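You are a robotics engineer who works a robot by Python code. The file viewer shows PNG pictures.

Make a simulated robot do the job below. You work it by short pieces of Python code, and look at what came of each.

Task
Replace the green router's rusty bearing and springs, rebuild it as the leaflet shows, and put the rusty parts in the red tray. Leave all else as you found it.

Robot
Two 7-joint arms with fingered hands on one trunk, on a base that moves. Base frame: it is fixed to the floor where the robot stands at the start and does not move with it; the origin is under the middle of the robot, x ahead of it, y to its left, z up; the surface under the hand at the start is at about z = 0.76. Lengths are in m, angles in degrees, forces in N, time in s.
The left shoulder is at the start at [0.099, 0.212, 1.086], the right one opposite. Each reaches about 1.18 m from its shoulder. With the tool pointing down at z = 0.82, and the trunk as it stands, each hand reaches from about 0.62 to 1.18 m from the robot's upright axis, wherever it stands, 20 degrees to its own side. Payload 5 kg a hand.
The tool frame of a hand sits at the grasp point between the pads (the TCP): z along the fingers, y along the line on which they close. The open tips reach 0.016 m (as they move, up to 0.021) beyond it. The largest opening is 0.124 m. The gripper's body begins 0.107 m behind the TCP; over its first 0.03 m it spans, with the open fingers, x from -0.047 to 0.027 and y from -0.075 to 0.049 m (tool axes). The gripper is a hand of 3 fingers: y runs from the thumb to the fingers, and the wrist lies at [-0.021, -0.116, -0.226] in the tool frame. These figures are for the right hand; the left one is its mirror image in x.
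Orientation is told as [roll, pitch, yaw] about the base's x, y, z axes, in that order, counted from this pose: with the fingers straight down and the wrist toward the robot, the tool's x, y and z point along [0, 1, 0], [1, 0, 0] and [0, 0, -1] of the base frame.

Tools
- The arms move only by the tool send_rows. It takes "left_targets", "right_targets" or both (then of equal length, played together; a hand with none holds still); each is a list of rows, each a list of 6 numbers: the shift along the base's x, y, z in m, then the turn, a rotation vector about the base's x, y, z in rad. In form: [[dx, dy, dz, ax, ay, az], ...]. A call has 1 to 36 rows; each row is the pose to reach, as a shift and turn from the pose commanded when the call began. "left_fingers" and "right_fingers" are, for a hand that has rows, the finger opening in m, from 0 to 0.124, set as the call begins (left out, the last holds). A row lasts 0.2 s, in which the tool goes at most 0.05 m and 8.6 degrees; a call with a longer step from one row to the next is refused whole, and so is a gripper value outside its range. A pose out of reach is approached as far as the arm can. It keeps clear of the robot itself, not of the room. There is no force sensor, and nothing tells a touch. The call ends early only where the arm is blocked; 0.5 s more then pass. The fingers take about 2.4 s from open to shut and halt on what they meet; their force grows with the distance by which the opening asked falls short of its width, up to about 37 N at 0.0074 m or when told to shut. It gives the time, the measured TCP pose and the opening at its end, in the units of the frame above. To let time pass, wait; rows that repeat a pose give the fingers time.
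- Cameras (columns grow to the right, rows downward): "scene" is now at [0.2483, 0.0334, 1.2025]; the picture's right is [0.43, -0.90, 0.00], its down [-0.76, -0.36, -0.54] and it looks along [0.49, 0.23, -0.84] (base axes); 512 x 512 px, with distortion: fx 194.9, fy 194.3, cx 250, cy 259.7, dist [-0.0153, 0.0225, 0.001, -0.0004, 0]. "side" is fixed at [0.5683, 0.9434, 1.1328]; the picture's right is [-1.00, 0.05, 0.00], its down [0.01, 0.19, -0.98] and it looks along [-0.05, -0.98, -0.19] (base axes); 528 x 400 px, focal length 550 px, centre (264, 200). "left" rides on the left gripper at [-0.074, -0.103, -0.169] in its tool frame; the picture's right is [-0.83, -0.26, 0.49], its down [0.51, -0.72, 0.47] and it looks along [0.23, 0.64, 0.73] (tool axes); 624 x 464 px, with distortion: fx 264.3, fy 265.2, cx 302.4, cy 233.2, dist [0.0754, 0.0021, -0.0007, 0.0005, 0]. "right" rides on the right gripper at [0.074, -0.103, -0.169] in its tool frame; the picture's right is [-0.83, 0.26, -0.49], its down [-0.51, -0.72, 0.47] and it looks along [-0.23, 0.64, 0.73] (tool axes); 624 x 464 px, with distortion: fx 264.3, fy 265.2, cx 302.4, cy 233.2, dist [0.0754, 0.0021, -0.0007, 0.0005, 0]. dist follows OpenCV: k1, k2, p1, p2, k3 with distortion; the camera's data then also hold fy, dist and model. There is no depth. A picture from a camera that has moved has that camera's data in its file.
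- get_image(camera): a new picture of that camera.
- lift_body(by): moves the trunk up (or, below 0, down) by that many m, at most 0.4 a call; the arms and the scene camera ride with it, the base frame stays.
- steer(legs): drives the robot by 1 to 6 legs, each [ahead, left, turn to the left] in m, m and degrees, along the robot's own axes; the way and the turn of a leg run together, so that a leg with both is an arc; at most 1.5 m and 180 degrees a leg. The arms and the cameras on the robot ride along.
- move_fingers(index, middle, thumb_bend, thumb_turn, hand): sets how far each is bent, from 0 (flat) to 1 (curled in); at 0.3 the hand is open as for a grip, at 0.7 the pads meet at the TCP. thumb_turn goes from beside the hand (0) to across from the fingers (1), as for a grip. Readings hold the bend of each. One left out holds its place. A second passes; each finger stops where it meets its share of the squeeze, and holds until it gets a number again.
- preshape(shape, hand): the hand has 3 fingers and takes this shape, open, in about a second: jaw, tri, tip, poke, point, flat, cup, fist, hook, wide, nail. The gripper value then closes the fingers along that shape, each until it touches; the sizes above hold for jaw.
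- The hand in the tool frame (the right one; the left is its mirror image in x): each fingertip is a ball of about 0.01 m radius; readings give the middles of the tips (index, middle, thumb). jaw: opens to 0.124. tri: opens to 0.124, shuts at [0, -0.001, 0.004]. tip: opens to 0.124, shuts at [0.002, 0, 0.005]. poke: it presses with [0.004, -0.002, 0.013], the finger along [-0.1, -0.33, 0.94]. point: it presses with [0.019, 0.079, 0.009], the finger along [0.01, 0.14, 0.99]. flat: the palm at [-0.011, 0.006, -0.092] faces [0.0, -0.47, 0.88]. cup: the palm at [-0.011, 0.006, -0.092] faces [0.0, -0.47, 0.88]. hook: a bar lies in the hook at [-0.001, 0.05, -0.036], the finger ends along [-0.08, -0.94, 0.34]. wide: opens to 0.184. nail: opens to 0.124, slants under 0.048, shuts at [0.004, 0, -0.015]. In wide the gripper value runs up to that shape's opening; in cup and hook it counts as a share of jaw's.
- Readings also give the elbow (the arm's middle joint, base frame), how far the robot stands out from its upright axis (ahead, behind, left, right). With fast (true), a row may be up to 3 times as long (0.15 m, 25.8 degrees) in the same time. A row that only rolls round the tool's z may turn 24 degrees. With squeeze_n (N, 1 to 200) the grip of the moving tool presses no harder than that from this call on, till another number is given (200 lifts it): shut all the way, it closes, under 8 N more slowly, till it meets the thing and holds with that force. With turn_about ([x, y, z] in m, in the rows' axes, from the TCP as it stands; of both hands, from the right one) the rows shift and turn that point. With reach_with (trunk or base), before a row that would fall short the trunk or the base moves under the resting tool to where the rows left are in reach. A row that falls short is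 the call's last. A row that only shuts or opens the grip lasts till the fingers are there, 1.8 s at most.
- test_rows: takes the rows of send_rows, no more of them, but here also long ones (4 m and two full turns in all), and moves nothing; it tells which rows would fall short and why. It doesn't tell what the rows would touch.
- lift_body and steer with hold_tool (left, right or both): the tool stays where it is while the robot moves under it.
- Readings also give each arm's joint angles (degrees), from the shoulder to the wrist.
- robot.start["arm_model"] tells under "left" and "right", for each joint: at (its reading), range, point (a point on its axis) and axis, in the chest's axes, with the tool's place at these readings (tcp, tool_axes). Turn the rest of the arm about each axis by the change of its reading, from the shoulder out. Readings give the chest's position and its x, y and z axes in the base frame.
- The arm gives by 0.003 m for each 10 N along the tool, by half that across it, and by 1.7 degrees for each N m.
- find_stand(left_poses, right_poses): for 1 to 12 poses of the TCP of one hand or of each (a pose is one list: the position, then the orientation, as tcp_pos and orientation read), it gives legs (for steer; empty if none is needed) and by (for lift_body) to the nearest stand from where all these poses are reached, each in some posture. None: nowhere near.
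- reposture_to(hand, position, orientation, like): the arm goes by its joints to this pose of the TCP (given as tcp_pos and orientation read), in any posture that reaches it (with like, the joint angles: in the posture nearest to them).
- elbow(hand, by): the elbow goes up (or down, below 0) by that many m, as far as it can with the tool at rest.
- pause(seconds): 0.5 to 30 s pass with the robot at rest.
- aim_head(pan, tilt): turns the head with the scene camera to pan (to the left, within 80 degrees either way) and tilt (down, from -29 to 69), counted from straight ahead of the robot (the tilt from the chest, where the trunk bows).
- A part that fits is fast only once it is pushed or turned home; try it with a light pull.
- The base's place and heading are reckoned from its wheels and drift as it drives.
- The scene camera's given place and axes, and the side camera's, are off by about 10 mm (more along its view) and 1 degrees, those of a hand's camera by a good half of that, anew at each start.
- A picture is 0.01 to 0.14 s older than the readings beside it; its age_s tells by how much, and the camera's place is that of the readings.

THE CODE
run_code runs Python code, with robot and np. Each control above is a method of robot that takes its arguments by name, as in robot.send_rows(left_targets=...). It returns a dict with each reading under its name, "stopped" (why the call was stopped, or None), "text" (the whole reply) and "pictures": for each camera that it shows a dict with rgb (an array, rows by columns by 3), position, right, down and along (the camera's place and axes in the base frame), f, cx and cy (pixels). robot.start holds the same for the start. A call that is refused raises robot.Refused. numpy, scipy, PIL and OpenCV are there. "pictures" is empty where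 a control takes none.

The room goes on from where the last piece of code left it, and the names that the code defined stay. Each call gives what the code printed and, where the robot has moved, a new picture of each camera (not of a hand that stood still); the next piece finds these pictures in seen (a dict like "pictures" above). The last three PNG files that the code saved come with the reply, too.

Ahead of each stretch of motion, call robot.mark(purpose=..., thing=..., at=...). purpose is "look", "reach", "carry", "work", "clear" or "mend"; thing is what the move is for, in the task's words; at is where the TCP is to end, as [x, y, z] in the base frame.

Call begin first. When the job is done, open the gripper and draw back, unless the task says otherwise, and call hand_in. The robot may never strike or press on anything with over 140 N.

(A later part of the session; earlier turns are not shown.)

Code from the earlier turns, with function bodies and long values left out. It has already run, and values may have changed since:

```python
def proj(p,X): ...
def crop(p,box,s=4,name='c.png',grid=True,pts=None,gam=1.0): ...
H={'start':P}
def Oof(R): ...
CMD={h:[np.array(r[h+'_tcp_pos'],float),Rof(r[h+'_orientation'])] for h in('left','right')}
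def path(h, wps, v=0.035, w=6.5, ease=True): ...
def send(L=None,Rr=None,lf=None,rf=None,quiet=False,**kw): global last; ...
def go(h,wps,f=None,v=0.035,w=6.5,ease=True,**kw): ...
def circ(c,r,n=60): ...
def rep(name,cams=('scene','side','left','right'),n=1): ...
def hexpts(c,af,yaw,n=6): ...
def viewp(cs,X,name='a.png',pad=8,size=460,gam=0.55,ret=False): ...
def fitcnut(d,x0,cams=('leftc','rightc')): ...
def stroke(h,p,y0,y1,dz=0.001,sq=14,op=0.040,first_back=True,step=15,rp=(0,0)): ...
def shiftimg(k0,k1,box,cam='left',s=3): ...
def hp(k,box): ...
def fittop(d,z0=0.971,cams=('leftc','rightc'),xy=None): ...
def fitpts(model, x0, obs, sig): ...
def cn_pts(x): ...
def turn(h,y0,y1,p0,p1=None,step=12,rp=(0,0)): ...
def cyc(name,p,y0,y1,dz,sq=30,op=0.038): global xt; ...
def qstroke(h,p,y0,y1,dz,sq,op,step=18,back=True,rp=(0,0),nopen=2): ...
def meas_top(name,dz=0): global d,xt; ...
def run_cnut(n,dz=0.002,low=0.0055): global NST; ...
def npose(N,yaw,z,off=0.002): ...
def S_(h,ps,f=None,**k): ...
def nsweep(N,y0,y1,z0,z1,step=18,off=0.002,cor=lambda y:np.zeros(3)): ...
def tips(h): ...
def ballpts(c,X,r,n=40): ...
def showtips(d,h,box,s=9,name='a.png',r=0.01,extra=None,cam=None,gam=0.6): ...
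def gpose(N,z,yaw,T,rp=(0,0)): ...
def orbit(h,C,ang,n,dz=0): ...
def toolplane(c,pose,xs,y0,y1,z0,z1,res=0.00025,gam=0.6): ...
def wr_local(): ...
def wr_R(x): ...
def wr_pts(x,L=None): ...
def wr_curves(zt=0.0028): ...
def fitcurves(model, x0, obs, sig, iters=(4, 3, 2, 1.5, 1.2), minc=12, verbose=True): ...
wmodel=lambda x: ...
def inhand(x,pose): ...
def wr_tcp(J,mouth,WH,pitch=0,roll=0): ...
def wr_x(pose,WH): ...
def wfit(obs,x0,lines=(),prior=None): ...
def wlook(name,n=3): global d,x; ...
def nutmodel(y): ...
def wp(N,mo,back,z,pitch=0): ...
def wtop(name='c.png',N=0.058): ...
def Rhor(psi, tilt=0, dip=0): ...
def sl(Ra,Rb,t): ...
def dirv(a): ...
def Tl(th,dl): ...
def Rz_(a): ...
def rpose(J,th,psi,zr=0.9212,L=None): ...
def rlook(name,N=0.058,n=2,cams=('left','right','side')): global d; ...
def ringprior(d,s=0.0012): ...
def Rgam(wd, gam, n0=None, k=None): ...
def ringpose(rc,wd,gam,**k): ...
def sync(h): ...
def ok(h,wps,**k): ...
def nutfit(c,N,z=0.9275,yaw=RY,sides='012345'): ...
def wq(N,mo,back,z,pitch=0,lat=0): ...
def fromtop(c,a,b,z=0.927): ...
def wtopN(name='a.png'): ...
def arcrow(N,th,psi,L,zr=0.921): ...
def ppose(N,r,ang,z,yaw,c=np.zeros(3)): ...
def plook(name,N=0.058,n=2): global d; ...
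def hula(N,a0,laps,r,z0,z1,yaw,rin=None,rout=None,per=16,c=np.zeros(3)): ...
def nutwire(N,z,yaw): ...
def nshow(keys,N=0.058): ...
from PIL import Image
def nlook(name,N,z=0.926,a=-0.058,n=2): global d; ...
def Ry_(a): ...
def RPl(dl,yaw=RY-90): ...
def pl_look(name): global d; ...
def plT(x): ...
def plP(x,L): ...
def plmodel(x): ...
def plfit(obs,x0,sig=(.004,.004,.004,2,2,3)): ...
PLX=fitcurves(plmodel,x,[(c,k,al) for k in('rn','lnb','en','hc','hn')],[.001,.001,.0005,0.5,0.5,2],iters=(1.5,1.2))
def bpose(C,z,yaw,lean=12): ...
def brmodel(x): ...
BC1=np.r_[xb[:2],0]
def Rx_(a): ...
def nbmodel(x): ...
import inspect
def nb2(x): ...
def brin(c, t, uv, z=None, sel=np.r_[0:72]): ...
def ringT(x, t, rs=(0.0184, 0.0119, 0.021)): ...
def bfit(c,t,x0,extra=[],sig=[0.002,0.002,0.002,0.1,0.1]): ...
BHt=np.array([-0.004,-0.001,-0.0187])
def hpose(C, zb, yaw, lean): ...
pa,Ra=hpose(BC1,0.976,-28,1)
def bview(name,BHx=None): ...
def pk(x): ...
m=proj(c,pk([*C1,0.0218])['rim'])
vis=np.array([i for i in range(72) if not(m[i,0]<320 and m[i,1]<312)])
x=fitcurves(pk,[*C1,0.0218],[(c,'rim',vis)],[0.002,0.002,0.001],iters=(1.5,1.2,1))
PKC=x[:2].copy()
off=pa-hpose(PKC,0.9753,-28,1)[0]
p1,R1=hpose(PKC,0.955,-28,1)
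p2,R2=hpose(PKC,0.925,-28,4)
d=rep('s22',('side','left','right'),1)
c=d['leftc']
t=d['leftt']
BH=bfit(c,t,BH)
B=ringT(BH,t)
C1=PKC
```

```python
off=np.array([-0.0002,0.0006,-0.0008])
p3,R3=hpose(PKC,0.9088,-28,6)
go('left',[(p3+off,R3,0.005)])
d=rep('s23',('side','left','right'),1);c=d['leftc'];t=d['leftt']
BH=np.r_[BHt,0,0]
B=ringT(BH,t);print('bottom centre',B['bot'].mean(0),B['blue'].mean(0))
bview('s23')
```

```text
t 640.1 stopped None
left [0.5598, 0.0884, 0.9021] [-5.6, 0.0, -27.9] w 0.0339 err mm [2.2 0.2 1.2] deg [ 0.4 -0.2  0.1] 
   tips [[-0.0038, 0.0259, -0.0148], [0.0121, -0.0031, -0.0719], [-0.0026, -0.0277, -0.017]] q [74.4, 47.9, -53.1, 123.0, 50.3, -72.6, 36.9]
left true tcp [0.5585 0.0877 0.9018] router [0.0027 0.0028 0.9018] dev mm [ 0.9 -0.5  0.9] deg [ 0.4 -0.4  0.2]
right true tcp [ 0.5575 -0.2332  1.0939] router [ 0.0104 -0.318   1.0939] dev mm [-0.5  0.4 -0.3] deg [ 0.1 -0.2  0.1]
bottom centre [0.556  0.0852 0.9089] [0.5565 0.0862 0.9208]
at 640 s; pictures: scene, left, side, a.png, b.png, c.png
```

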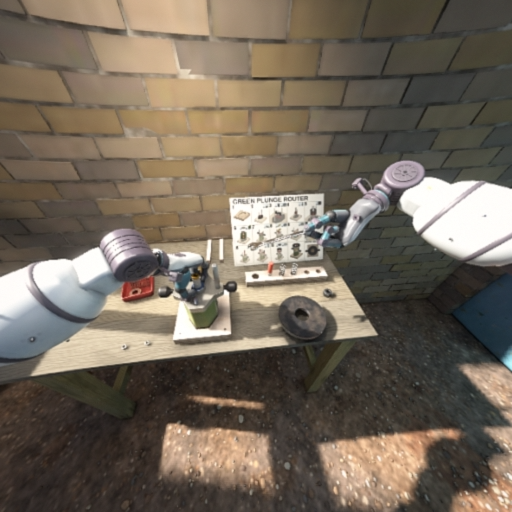

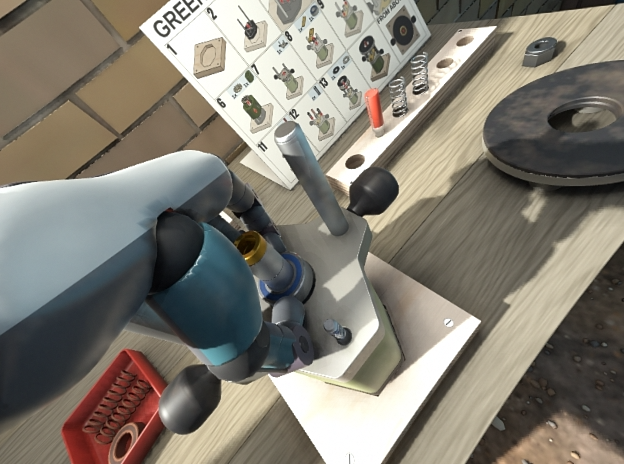

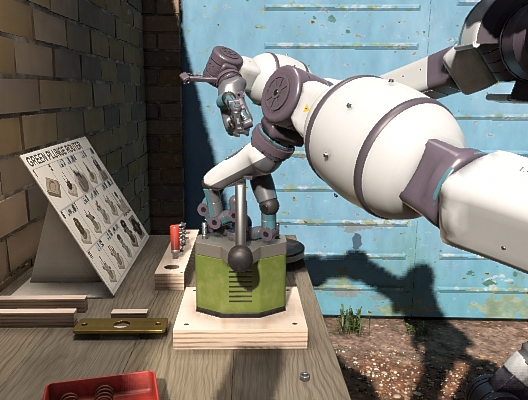

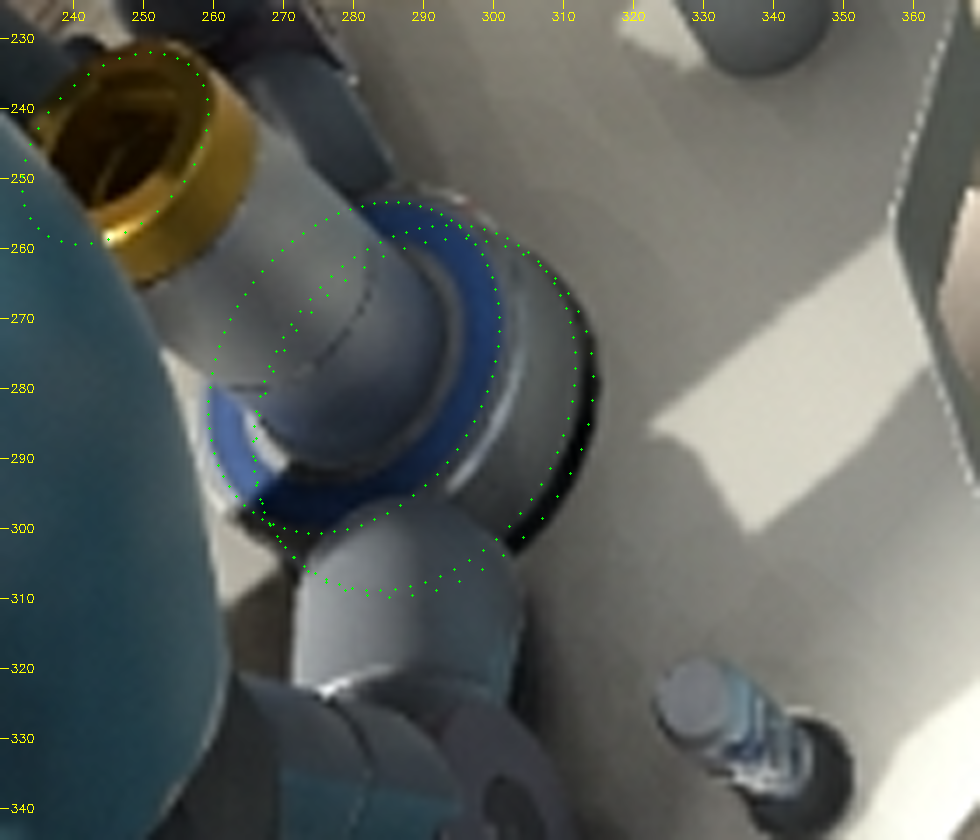

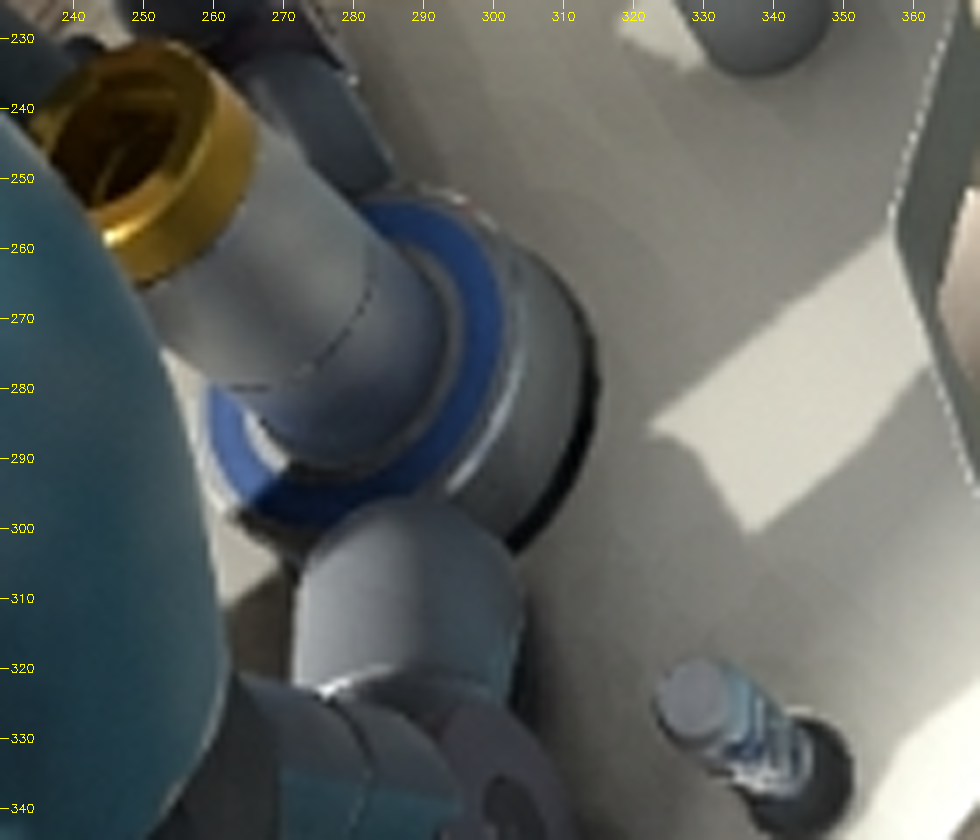

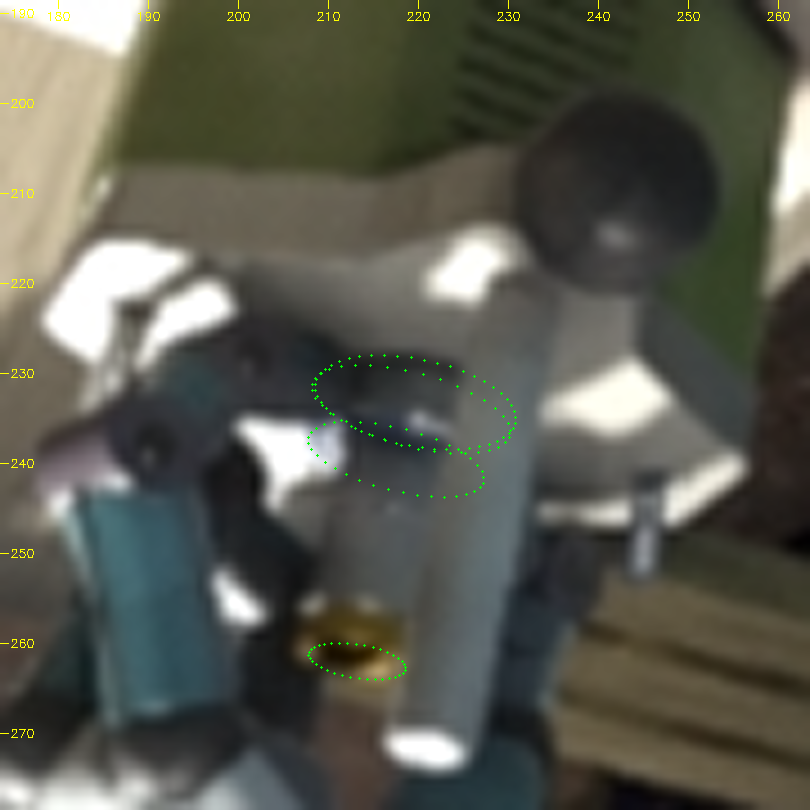

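```python
p4,R4=hpose(PKC,0.9098,-28,9)
robot.mark(purpose='clear',thing='new bearing',at=[float(v) for v in p4+off])
send(L=path('left',[(p4+off,R4)])+[(p4+off,R4)]*3,lf=0.046)
p5,R5=hpose(PKC,0.9255,-28,9)
robot.mark(purpose='reach',thing='new bearing',at=[float(v) for v in p5+off])
go('left',[(p5+off,R5,0.008)])
d=rep('s24',('side','left','right'),1);c=d['leftc'];t=d['leftt']
def bs(z): return [circ(np.r_[PKC,z],0.0184,48),circ(np.r_[PKC,z-0.0005],0.021,48),circ(np.r_[PKC,0.907],0.0218,48)]
crop(c,(230,225,370,345),7,'a.png',pts=np.vstack([proj(c,v) for v in bs(0.916)]))
crop(c,(230,225,370,345),7,'b.png')
```

```text
t 641.4 stopped None
left [0.5581, 0.0868, 0.9017] [-8.7, -0.2, -28.0] w 0.0471 err mm [ 0.7 -1.1 -0.1] deg [ 0.2 -0.3  0. ] 
   tips [[-0.0028, 0.0331, -0.0132], [0.0116, -0.0059, -0.0606], [-0.0032, -0.0357, -0.0172]] q [73.5, 48.4, -51.9, 122.2, 53.0, -70.4, 36.6]
t 642.3 stopped None
left [0.56, 0.0857, 0.9171] [-8.7, -0.2, -28.0] w 0.0458 err mm [ 2.6 -2.2 -0.4] deg [ 0.2 -0.3  0. ] 
   tips [[-0.0028, 0.0331, -0.0132], [0.0136, -0.0044, -0.0567], [-0.0025, -0.0334, -0.0166]] q [74.6, 48.2, -51.3, 122.6, 54.1, -71.8, 36.8]
left true tcp [0.559  0.0853 0.917 ] router [0.0033 0.0004 0.917 ] dev mm [ 1.6 -2.6 -0.5] deg [ 0.3 -0.4  0.2]
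right true tcp [ 0.5578 -0.2331  1.0938] router [ 0.0107 -0.3179  1.0938] dev mm [-0.2  0.5 -0.4] deg [ 0.1 -0.1  0. ]
at 642 s; pictures: scene, left, side, a.png, b.png
```

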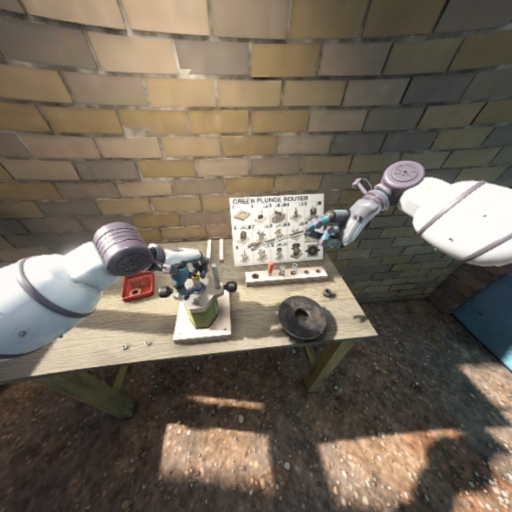

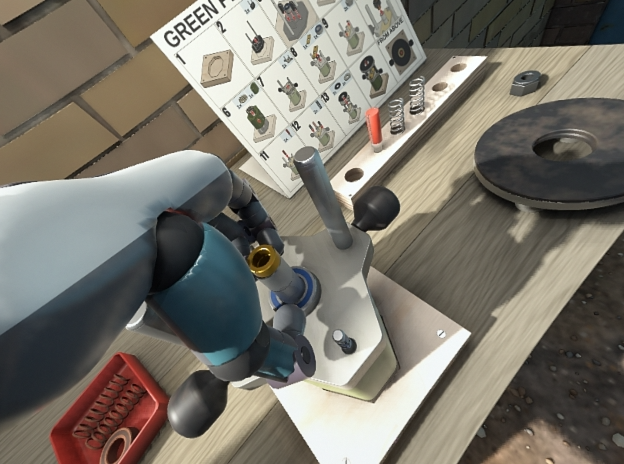

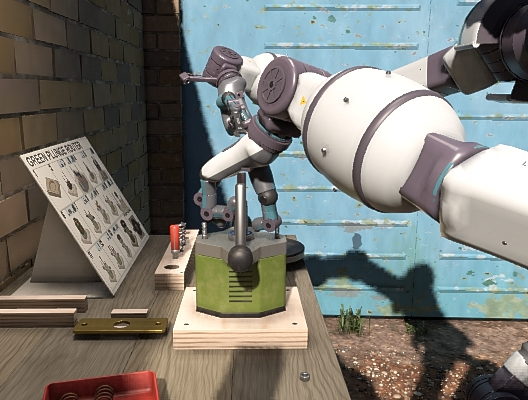

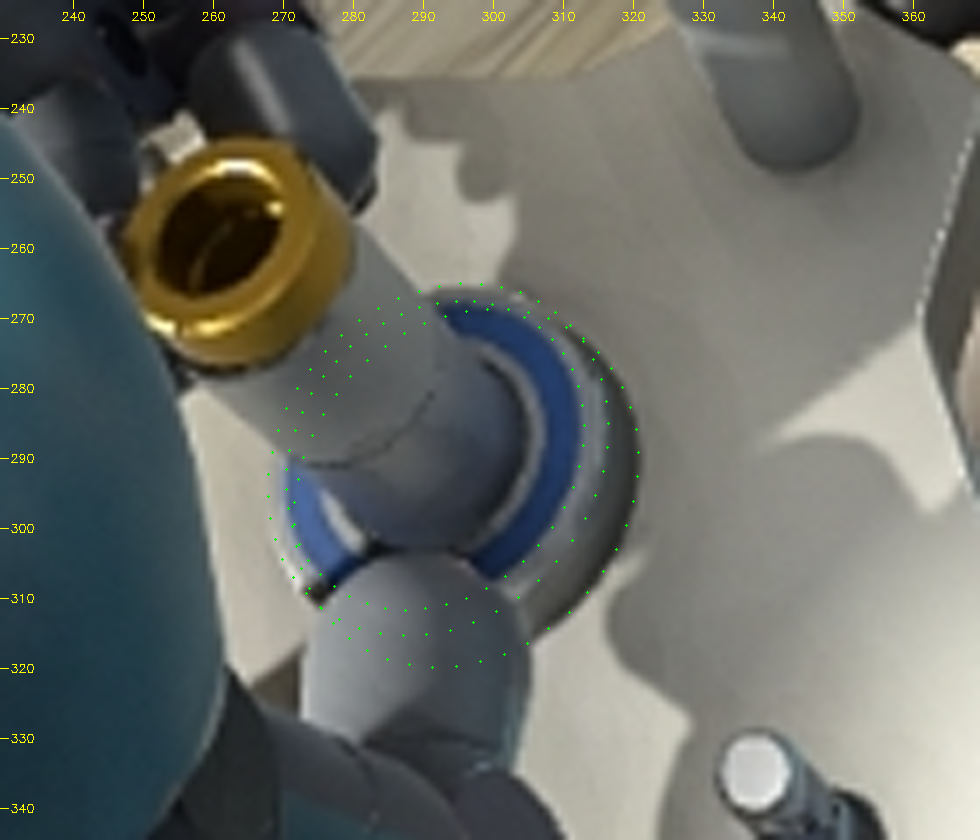

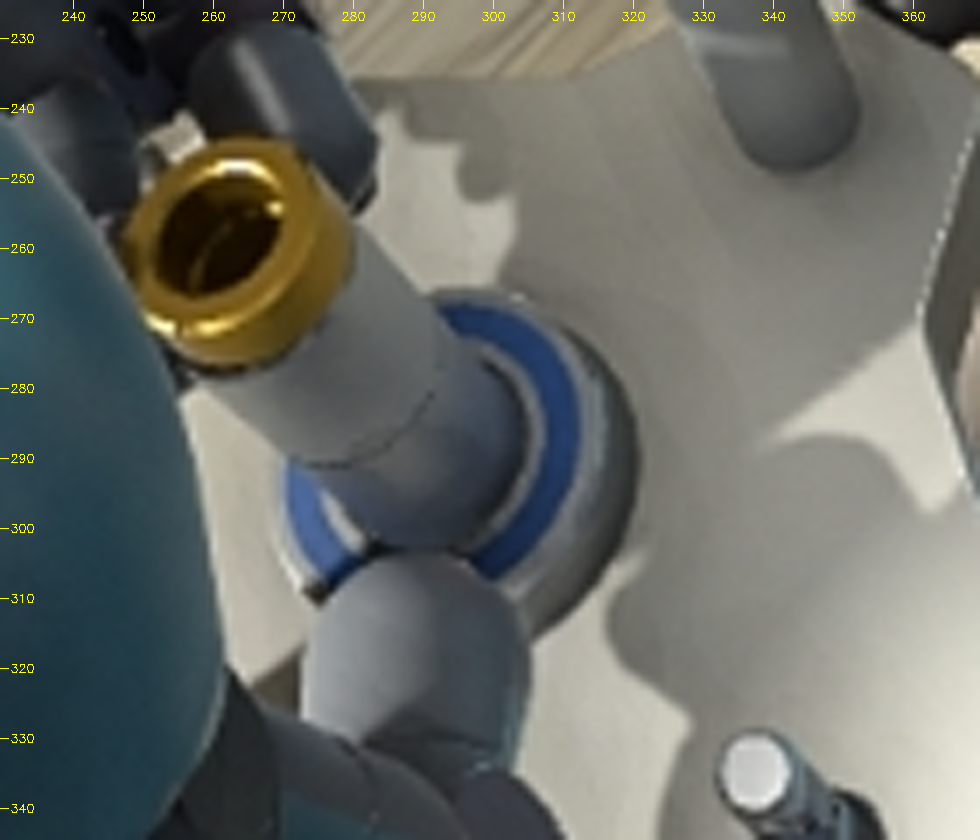

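```python
off2=off+[-0.0012,0.0018,0]
robot.mark(purpose='work',thing='new bearing',at=[float(v) for v in p5+off2+[0,0,-0.011]])
send(L=[(p5+off2,R5)]*3,lf=0.023,squeeze_n=8)
go('left',[(p5+off2+[0,0,-0.0115],R5,0.003)])
d=rep('s25',('side','left'),1);c=d['leftc'];t=d['leftt']
crop(c,(230,225,370,345),7,'a.png',pts=np.vstack([proj(c,v) for v in bs(0.916)]))
```

```text
t 643.4 stopped None
left [0.5568, 0.0887, 0.919] [-8.7, -0.2, -28.0] w 0.0252 err mm [ 0.6 -1.   1.5] deg [ 0.2 -0.3  0. ] 
   tips [[-0.0046, 0.0215, -0.0135], [0.0128, -0.0041, -0.0573], [-0.0028, -0.0248, -0.0162]] q [74.5, 48.6, -51.2, 123.0, 54.3, -71.8, 36.9]
t 645.1 stopped None
left [0.5562, 0.0908, 0.91] [-8.7, -0.4, -27.9] w 0.0241 err mm [0.  1.1 4. ] deg [ 0.1 -0.5  0.1] 
   tips [[-0.0047, 0.0208, -0.0147], [0.0135, -0.0056, -0.0573], [-0.0029, -0.0215, -0.0165]] q [73.6, 48.7, -51.3, 122.8, 53.5, -70.9, 36.7]
left true tcp [0.5559 0.0882 0.9099] router [0.0001 0.0032 0.9099] dev mm [-0.3 -1.5  3.9] deg [ 0.2 -0.4  0.2]
at 645 s; pictures: scene, left, side, a.png
```

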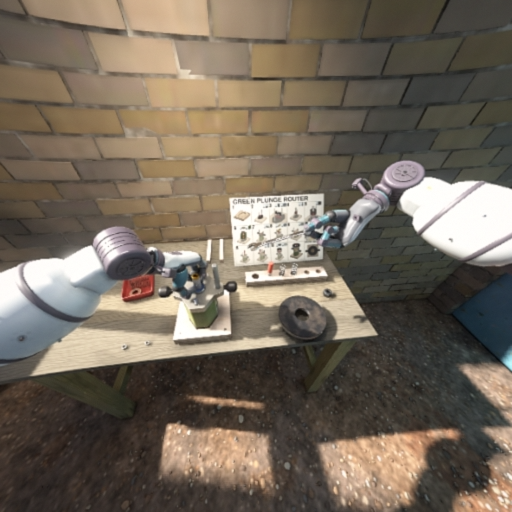

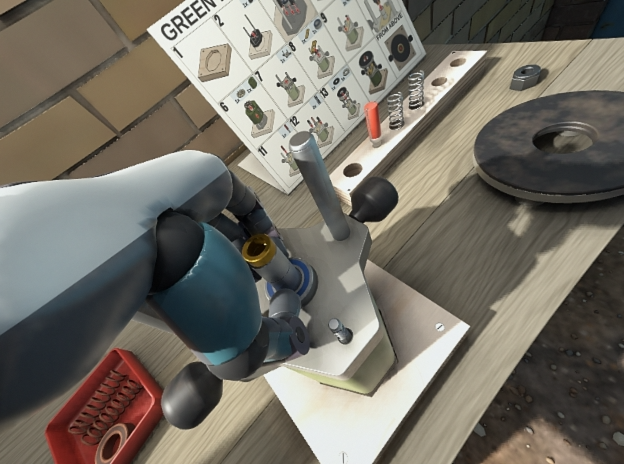

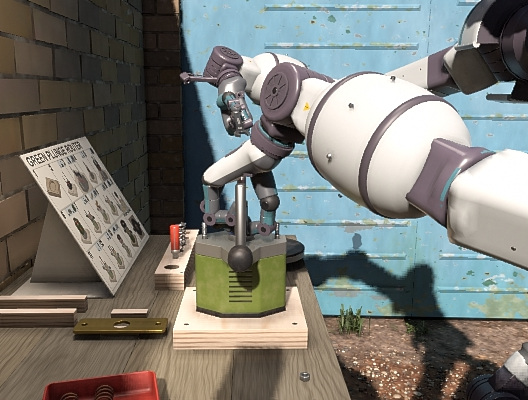

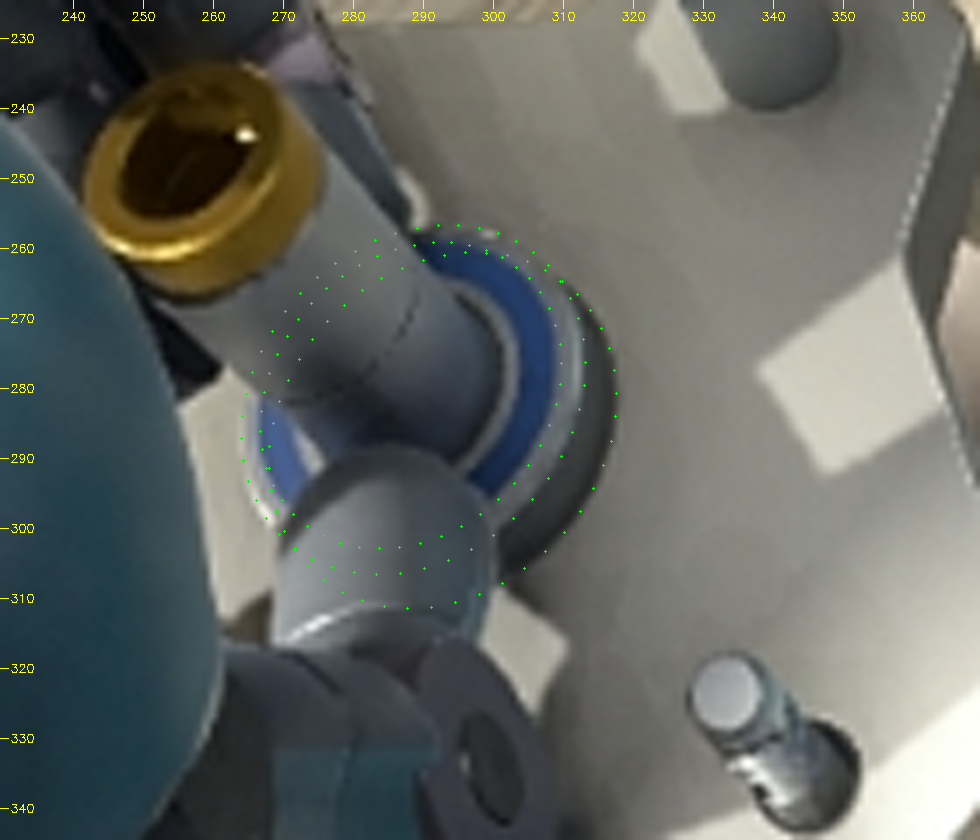

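```python
def bz(c):
    def m(x): return {'blue':circ(np.r_[x[:2],x[2]],0.0183,72),'rim':circ(np.r_[x[:2],0.907],0.0218,72)}
    u=proj(c,m([*PKC,0.916])['blue']);c0=u.mean(0);a=np.degrees(np.arctan2(-(u[:,1]-c0[1]),u[:,0]-c0[0]))
    s1=np.where((a>-30)&(a<75))[0];s2=np.where((a>-40)&(a<25))[0];s3=np.where((a>168)|(a<-160))[0]
    return fitcurves(m,[*PKC,0.916],[(c,'blue',s1),(c,'blue',s3),(c,'rim',s2)],[0.0005,0.0005,0.002],iters=(1.2,1,1))
print(bz(H['s24']['leftc']).round(4),bz(c).round(4))
go('left',[(CMD['left'][0]+[0,0,-0.0045],None,0.002)])
d=rep('s26',('side','left'),2);c=d['leftc'];t=d['leftt']
print(bz(c).round(4))
crop(c,(230,225,370,345),7,'a.png',pts=np.vstack([proj(c,v) for v in bs(0.916)]))
```

```text
fit n [22, 4, 12] med px 0.13
fit n [22, 4, 12] med px 0.14
[0.555  0.0855 0.9168] [0.5551 0.0855 0.9173]
t 646.6 stopped None
left [0.5563, 0.0908, 0.9102] [-8.7, -0.5, -27.9] w 0.0241 err mm [0.1 1.1 8.7] deg [ 0.  -0.6  0.1] 
   tips [[-0.0047, 0.0208, -0.0147], [0.0135, -0.0056, -0.0573], [-0.0029, -0.0215, -0.0165]] q [73.6, 48.7, -51.3, 122.7, 53.5, -70.8, 36.6]
left true tcp [0.5558 0.0883 0.9101] router [0.     0.0033 0.9101] dev mm [-0.4 -1.5  8.6] deg [ 0.2 -0.6  0.2]
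fit n [23, 4, 12] med px 0.1
[0.5551 0.0854 0.9172]
at 647 s; pictures: scene, side, a.png
```

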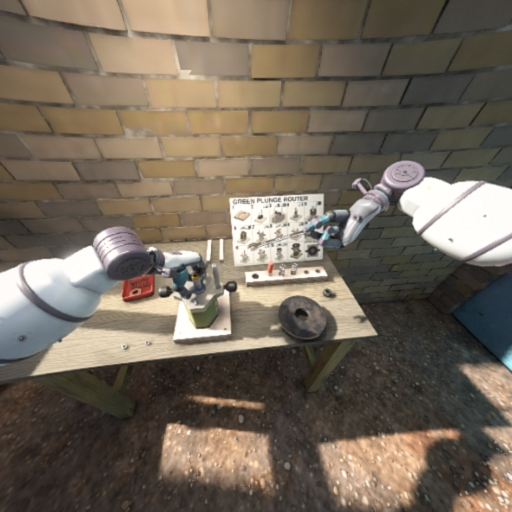

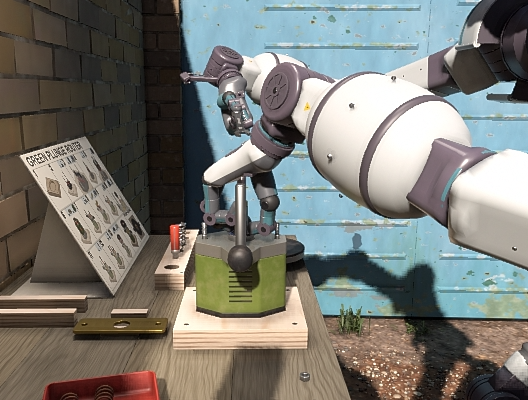

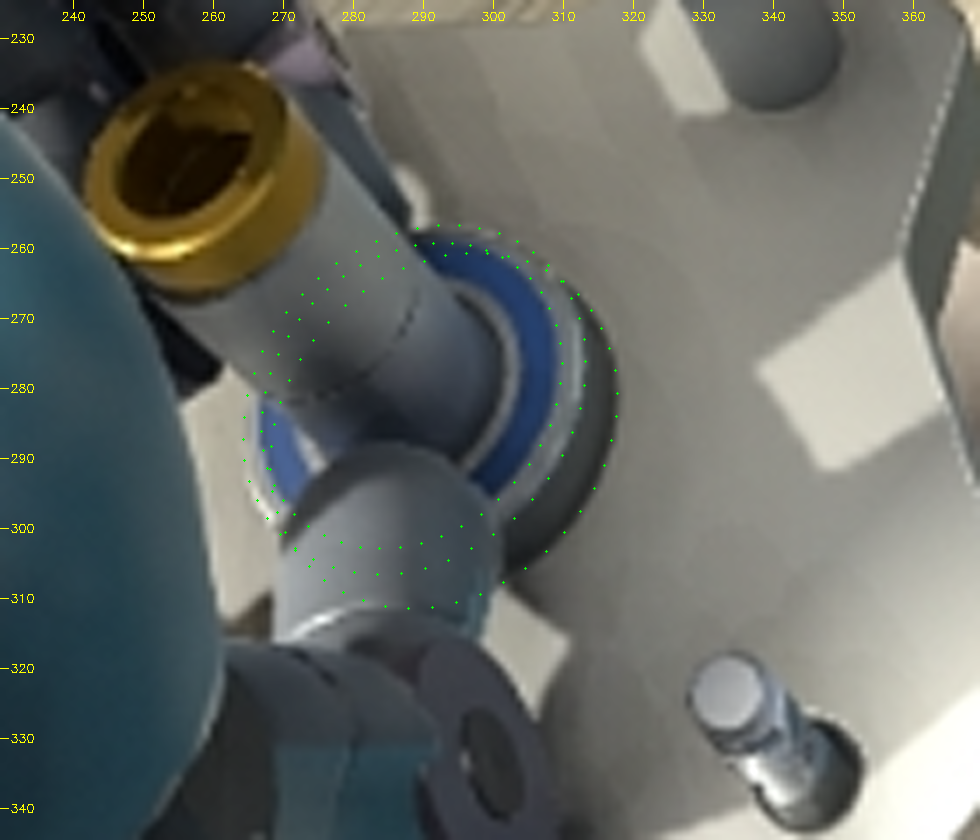

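```python
print(list(H.keys())[-60:])
for k in list(H.keys())[-45:]:
    dd=H[k]
    if 'leftt' in dd: print(k,dd['leftt'][0].round(4),Oof(dd['leftt'][1]).round(0),dd['r'].get('left_gripper_width'))
```

```text
['q2', 'q3', 'q4', 'q5', 'q6', 'q7', 'q8', 'q9', 'q10', 'q11', 'q12', 'q13', 'q14', 'q15', 'q16', 'q17', 'q18', 'q19', 'q20', 'q21', 'r0', 'r1', 'r2', 'r3', 'r4', 'r5', 'r6', 'r7', 'r8', 'r9', 'r10', 'r11', 'r12', 'r13', 'r14', 'r15', 'r16', 'r17', 'r18', 'r19', 'r20', 'r21', 'r22', 's10', 's11', 's12', 's13', 's14', 's15', 's16', 's17', 's18', 's19', 's20', 's21', 's22', 's23', 's24', 's25', 's26']
q17 [0.6174 0.0856 0.9243] [  0.  -0. -56.] 0.006
q18 [0.6174 0.0856 0.9243] [  0.  -0. -56.] 0.006
q19 [0.6173 0.0849 0.9577] [  0.  -0. -56.] 0.0053
q20 [0.479  0.2739 0.7759] [  0.   0. -70.] 0.0052
q21 [0.4771 0.2661 0.7961] [  0.   0. -70.] 0.026
r0 [0.5552 0.0854 0.9512] [ 0.  0. -2.] 0.1616
r1 [0.5583 0.0816 0.9178] [ 0. -1. -2.] 0.1373
r2 [0.5568 0.08   0.9426] [ 0. -1. -2.] 0.13
r3 [0.5581 0.0817 0.9342] [ 0. -1. -2.] 0.1625
r4 [0.5599 0.0811 0.9206] [ 0.  6. -2.] 0.1613
r5 [0.5562 0.08   0.9282] [-0.  5. -2.] 0.1287
r6 [0.5554 0.0848 1.0385] [ 0. -0. -2.] 0.0485
r7 [0.5928 0.082  0.9494] [ -5.  -0. -92.] 0.0577
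r8 [0.5867 0.0833 0.9233] [ -5.  -0. -92.] 0.0578
r9 [0.5872 0.0861 0.9239] [ -4.   0. -91.] 0.0478
r10 [0.5868 0.0893 0.9377] [ -2.   0. -91.] 0.0478
r11 [0.5873 0.0875 0.953 ] [  0.  -0. -92.] 0.0025
r12 [0.5832 0.0812 0.9418] [-15.   0. -89.] 0.057
r13 [0.5776 0.0849 0.923 ] [-16.  -0. -91.] 0.0412
r14 [0.5765 0.0853 0.949 ] [ -5.  -0. -91.] 0.0404
r15 [0.5764 0.085  0.9485] [ -5.  -0. -91.] 0.0469
r16 [0.5764 0.085  0.9486] [ -5.  -0. -91.] 0.0469
r17 [0.5764 0.085  0.9485] [ -5.  -0. -91.] 0.0469
r18 [0.5764 0.085  0.9486] [ -5.  -0. -91.] 0.0469
r19 [0.5765 0.0851 0.9484] [ -5.  -0. -91.] 0.0469
r20 [0.5766 0.0854 1.001 ] [ -3.  -0. -91.] 0.0469
r21 [0.7678 0.1154 0.7913] [ -0.   0. -91.] 0.0469
r22 [0.7659 0.1132 0.8163] [  0.  -0. -89.] 0.0603
s10 [0.5577 0.0868 0.9442] [-12.  -0. -28.] 0.0484
s11 [0.5558 0.0895 0.903 ] [-12.  -0. -28.] 0.0482
s12 [0.5571 0.089  0.9146] [-12.  -0. -28.] 0.0348
s13 [0.5552 0.0888 0.9264] [-12.  -0. -28.] 0.0332
s14 [0.5557 0.0875 0.9944] [-12.  -0. -28.] 0.0329
s15 [0.6869 0.3591 0.8118] [-12.   8. -78.] 0.0329
s16 [0.688  0.3592 0.8483] [-12.   8. -78.] 0.0469
s17 [0.9559 0.1833 0.7928] [ -0.   0. -56.] 0.0479
s18 [0.9559 0.1833 0.7928] [ -0.   0. -56.] 0.0479
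s19 [0.9601 0.1812 0.7547] [ -0.   0. -56.] 0.0479
s20 [0.9481 0.1838 0.7954] [  0.   0. -56.] 0.034
s21 [0.559  0.0879 0.9688] [ -1.   0. -28.] 0.0336
s22 [0.5584 0.0884 0.9203] [ -4.   0. -28.] 0.0339
s23 [0.5585 0.0877 0.9018] [ -5.  -0. -28.] 0.0339
s24 [0.559  0.0853 0.917 ] [ -9.  -0. -28.] 0.0458
s25 [0.5559 0.0882 0.9099] [ -9.  -0. -28.] 0.0241
s26 [0.5558 0.0883 0.9101] [ -9.  -0. -28.] 0.0241
at 647 s; pictures: none, as the robot has not moved
```

```python
def side_by(keys,z,cen,s=9,hw=40):
    ims=[]
    for k,C in zip(keys,cen):
        c=H[k]['leftc'];u=proj(c,np.array([np.r_[C,0.912]]))[0]
        pts=np.vstack([proj(c,v) for v in [circ(np.r_[C,z-0.0005],0.021,36),circ(np.r_[C,0.907],0.0218,36),circ(np.r_[C,0.9675],0.0095,24)]])
        ims.append(crop(c,(u[0]-hw,u[1]-hw,u[0]+hw,u[1]+hw),s,None,pts=pts,gam=0.8)[:2*hw*s-s,:2*hw*s-s])
    Image.fromarray(np.hstack(ims)).save('a.png')
side_by(['s11','s24'],0.916,[BC1[:2],PKC])
```

```text
at 647 s; pictures: a.png
```

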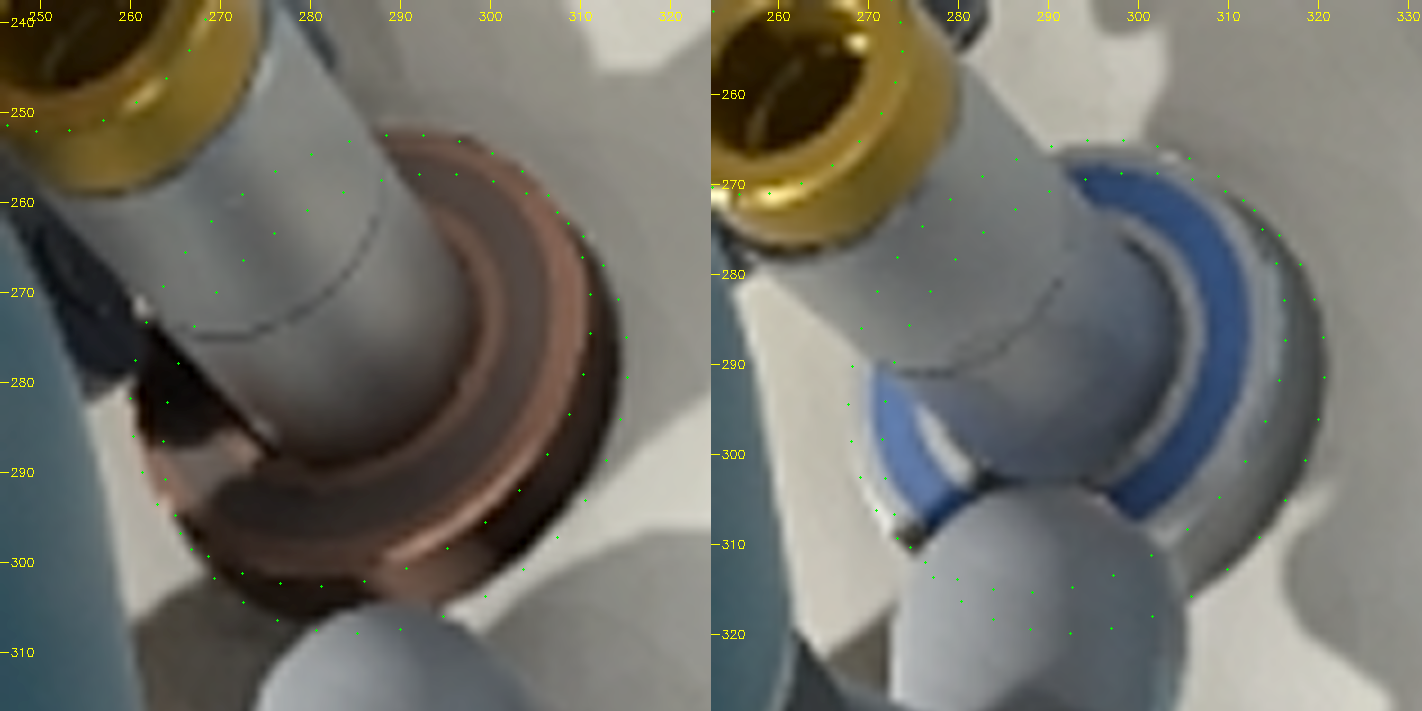

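```python
import linecache
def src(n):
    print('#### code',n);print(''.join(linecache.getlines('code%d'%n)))
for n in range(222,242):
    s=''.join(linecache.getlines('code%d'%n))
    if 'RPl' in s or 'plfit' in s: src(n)
```

```text
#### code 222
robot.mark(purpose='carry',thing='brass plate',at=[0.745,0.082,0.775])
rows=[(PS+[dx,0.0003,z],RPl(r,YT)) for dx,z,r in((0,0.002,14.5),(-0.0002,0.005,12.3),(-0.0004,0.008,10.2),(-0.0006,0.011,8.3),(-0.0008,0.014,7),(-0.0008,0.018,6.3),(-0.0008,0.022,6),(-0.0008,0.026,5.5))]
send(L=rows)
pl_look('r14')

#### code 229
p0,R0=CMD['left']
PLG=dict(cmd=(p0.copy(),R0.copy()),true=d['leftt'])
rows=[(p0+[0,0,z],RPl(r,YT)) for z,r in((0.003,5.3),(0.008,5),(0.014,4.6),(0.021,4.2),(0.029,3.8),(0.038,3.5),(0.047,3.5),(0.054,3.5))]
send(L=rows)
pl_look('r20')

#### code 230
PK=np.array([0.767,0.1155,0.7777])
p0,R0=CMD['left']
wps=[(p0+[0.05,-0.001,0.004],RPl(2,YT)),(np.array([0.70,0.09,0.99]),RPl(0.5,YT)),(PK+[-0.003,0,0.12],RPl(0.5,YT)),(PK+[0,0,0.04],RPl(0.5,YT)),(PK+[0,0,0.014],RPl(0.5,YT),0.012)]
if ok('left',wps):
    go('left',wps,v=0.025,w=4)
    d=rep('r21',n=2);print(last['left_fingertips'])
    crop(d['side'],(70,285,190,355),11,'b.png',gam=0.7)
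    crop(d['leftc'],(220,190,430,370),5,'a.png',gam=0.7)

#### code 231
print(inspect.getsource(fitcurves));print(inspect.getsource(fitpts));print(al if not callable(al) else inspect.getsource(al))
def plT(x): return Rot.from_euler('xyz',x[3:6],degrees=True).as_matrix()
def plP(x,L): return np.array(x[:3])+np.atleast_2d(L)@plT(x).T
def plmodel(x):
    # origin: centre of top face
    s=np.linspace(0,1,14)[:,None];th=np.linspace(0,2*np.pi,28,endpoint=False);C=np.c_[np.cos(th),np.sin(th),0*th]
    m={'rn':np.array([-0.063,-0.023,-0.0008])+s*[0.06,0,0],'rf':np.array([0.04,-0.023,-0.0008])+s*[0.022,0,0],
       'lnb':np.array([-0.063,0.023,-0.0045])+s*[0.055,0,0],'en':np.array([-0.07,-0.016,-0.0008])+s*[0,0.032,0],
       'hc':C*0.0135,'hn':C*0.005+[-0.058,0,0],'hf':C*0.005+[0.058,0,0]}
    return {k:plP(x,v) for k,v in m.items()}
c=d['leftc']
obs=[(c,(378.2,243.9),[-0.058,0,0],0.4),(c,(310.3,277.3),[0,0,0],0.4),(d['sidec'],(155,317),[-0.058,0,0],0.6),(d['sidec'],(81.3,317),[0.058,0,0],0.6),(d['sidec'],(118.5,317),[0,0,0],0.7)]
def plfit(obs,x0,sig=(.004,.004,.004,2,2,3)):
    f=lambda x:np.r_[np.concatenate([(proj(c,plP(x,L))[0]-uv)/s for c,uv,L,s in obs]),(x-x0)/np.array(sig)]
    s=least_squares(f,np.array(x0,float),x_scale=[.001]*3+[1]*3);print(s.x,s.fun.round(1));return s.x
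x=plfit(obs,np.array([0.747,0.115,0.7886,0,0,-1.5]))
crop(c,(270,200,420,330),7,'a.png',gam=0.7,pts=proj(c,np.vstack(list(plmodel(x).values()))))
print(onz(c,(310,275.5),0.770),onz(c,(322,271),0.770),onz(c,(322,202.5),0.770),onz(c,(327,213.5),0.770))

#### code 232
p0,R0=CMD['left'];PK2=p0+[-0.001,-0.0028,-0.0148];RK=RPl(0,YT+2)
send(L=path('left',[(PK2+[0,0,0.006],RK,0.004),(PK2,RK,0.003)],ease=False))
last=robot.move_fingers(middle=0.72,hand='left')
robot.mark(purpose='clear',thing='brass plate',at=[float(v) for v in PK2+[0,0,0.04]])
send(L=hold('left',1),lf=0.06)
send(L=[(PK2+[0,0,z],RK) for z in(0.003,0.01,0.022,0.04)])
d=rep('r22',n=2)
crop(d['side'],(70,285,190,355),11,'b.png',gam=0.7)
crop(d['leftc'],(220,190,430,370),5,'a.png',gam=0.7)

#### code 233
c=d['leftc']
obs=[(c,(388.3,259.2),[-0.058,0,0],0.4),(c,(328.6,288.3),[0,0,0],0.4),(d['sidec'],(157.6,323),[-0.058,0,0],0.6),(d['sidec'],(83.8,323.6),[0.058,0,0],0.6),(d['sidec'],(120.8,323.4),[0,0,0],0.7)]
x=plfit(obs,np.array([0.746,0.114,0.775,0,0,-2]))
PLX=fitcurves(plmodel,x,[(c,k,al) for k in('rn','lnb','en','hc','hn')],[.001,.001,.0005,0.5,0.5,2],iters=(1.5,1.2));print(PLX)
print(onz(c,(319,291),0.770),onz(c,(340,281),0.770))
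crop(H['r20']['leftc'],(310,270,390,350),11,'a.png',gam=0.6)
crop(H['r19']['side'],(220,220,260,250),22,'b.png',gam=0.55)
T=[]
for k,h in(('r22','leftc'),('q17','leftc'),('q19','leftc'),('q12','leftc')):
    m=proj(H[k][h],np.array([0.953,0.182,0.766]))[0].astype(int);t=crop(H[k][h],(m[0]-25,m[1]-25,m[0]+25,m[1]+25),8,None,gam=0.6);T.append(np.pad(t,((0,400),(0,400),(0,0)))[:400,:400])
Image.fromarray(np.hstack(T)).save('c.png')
at 647 s; pictures: none, as the robot has not moved
```

```python
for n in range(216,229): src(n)
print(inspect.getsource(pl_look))
for k in ('r14','r15','r19','r20','r21'):
    print(k,H[k]['r']['left_fingertips'],H[k]['cmd']['left'][0],Oof(H[k]['cmd']['left'][1]),H[k]['leftt'][0],[ (q,H[k]['r'][q]) for q in H[k]['r'] if 'left' in q and 'bend' in q])
```

```text
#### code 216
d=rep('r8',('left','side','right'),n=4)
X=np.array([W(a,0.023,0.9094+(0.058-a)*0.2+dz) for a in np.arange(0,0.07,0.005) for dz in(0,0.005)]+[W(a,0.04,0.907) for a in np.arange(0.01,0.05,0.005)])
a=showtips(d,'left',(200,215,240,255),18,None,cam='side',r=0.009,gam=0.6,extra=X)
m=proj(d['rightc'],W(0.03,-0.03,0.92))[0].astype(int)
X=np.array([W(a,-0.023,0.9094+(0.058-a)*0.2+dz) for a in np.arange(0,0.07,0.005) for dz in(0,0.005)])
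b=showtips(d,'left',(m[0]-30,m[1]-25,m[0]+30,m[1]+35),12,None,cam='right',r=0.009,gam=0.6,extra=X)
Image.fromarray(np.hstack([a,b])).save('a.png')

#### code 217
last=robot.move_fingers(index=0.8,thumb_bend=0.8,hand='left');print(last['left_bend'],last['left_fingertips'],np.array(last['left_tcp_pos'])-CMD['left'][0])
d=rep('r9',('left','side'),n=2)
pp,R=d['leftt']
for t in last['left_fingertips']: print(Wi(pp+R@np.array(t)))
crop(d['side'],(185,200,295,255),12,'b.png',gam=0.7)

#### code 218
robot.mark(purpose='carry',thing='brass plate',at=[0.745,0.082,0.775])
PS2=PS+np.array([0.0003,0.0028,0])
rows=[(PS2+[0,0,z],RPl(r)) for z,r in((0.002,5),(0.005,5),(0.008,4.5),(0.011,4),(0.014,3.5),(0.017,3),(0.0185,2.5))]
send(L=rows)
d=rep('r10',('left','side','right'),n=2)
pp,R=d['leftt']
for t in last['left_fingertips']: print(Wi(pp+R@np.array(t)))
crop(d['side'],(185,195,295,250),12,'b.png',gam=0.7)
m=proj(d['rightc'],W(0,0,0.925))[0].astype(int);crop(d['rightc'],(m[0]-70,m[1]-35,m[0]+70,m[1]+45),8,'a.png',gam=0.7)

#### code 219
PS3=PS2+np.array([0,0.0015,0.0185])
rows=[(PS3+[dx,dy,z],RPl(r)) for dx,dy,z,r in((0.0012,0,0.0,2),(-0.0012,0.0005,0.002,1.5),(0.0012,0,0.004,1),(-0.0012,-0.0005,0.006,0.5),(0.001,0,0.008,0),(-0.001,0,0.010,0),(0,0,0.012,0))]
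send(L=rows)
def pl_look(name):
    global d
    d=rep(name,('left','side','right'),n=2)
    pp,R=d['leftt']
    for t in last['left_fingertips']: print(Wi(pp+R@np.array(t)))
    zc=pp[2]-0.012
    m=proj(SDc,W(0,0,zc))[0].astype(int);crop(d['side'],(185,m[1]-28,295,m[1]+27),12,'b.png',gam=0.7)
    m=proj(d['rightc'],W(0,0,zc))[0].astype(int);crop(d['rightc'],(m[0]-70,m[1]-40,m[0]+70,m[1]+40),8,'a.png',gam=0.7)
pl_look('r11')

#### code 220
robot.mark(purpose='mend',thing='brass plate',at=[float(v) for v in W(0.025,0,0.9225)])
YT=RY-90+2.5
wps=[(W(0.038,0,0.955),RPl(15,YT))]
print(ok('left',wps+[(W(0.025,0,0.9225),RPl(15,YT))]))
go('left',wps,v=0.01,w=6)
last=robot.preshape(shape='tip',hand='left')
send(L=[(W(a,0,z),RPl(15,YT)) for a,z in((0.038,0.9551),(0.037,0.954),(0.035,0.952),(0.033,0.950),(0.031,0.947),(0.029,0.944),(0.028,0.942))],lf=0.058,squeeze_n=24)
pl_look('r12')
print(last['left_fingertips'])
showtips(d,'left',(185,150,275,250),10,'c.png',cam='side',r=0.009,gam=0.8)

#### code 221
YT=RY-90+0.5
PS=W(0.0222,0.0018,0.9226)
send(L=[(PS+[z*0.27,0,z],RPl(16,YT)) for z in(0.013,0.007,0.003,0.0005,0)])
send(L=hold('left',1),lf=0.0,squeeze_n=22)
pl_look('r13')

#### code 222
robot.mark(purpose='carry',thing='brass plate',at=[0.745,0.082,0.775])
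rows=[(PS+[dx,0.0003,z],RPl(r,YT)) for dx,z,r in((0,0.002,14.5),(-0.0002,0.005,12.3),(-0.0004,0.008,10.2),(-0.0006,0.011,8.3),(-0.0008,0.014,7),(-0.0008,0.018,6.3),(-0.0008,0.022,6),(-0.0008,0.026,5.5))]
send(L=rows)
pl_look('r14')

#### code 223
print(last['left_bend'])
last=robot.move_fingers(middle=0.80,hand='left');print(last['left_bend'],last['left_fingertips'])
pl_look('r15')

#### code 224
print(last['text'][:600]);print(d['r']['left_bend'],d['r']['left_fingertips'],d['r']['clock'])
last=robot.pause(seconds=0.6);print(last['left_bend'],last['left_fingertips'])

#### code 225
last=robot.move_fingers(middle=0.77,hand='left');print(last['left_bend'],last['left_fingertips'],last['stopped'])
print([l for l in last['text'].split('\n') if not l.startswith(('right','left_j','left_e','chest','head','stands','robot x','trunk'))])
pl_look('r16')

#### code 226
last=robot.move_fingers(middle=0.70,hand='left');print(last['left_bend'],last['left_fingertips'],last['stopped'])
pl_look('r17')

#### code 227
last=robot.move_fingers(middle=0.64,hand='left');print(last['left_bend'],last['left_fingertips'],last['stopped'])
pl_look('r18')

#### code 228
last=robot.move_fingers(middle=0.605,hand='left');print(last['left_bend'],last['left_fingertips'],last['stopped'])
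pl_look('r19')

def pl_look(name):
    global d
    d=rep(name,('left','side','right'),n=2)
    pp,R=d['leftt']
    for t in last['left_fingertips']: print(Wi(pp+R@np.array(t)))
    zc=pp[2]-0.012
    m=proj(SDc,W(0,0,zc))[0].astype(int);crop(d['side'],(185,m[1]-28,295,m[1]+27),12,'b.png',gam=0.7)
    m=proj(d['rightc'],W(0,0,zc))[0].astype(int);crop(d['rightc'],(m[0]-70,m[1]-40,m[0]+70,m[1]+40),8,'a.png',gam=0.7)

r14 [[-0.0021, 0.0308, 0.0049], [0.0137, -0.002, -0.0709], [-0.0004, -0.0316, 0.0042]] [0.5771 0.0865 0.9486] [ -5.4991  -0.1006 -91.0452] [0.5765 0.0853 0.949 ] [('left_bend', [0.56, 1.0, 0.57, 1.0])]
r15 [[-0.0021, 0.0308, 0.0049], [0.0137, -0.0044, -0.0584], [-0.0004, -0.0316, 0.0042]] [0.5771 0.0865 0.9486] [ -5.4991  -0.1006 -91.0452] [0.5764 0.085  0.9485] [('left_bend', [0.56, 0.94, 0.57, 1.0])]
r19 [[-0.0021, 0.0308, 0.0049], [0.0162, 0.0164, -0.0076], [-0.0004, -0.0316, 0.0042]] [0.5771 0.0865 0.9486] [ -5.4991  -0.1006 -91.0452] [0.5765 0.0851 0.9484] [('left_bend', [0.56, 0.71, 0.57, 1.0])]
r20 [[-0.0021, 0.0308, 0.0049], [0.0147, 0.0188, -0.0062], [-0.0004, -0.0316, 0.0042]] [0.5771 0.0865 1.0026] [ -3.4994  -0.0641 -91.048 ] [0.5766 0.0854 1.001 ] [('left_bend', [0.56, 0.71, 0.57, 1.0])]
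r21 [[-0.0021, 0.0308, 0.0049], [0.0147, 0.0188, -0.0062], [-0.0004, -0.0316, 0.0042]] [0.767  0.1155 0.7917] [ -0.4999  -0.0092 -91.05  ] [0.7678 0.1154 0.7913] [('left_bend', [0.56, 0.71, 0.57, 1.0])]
at 647 s; pictures: none, as the robot has not moved
```

```python
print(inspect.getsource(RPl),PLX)
for k in ('r16','r17','r18'): print(H[k]['r']['left_fingertips'][1],H[k]['r']['left_bend'])
p0,R0=CMD['left']
YG=-90.5
PG=plP(PLX,[0.025,0,-0.0025])[0]+[0.0012,0,0.0046];print(PG)
w1=[(p0+[0,0,0.014],None,0.006),(p0+[0.001,0.001,0.07],None,0.025),(np.array([0.585,0.095,1.025]),RPl(0,-40),0.03)]
w2=[(np.array([0.69,0.105,1.0]),RPl(3,-75)),(PG+[-0.004,0,0.12],RPl(3,YG)),(PG+[0,0,0.03],RPl(3,YG),0.025)]
print(ok('left',w1+w2+[(PG,RPl(3,YG))]))
```

```text
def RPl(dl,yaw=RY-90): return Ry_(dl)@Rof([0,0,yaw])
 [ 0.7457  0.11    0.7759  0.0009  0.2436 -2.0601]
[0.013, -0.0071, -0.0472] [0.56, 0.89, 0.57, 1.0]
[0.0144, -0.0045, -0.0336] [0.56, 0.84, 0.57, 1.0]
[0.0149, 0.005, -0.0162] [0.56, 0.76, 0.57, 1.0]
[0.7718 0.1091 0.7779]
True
at 647 s; pictures: scene, side
```

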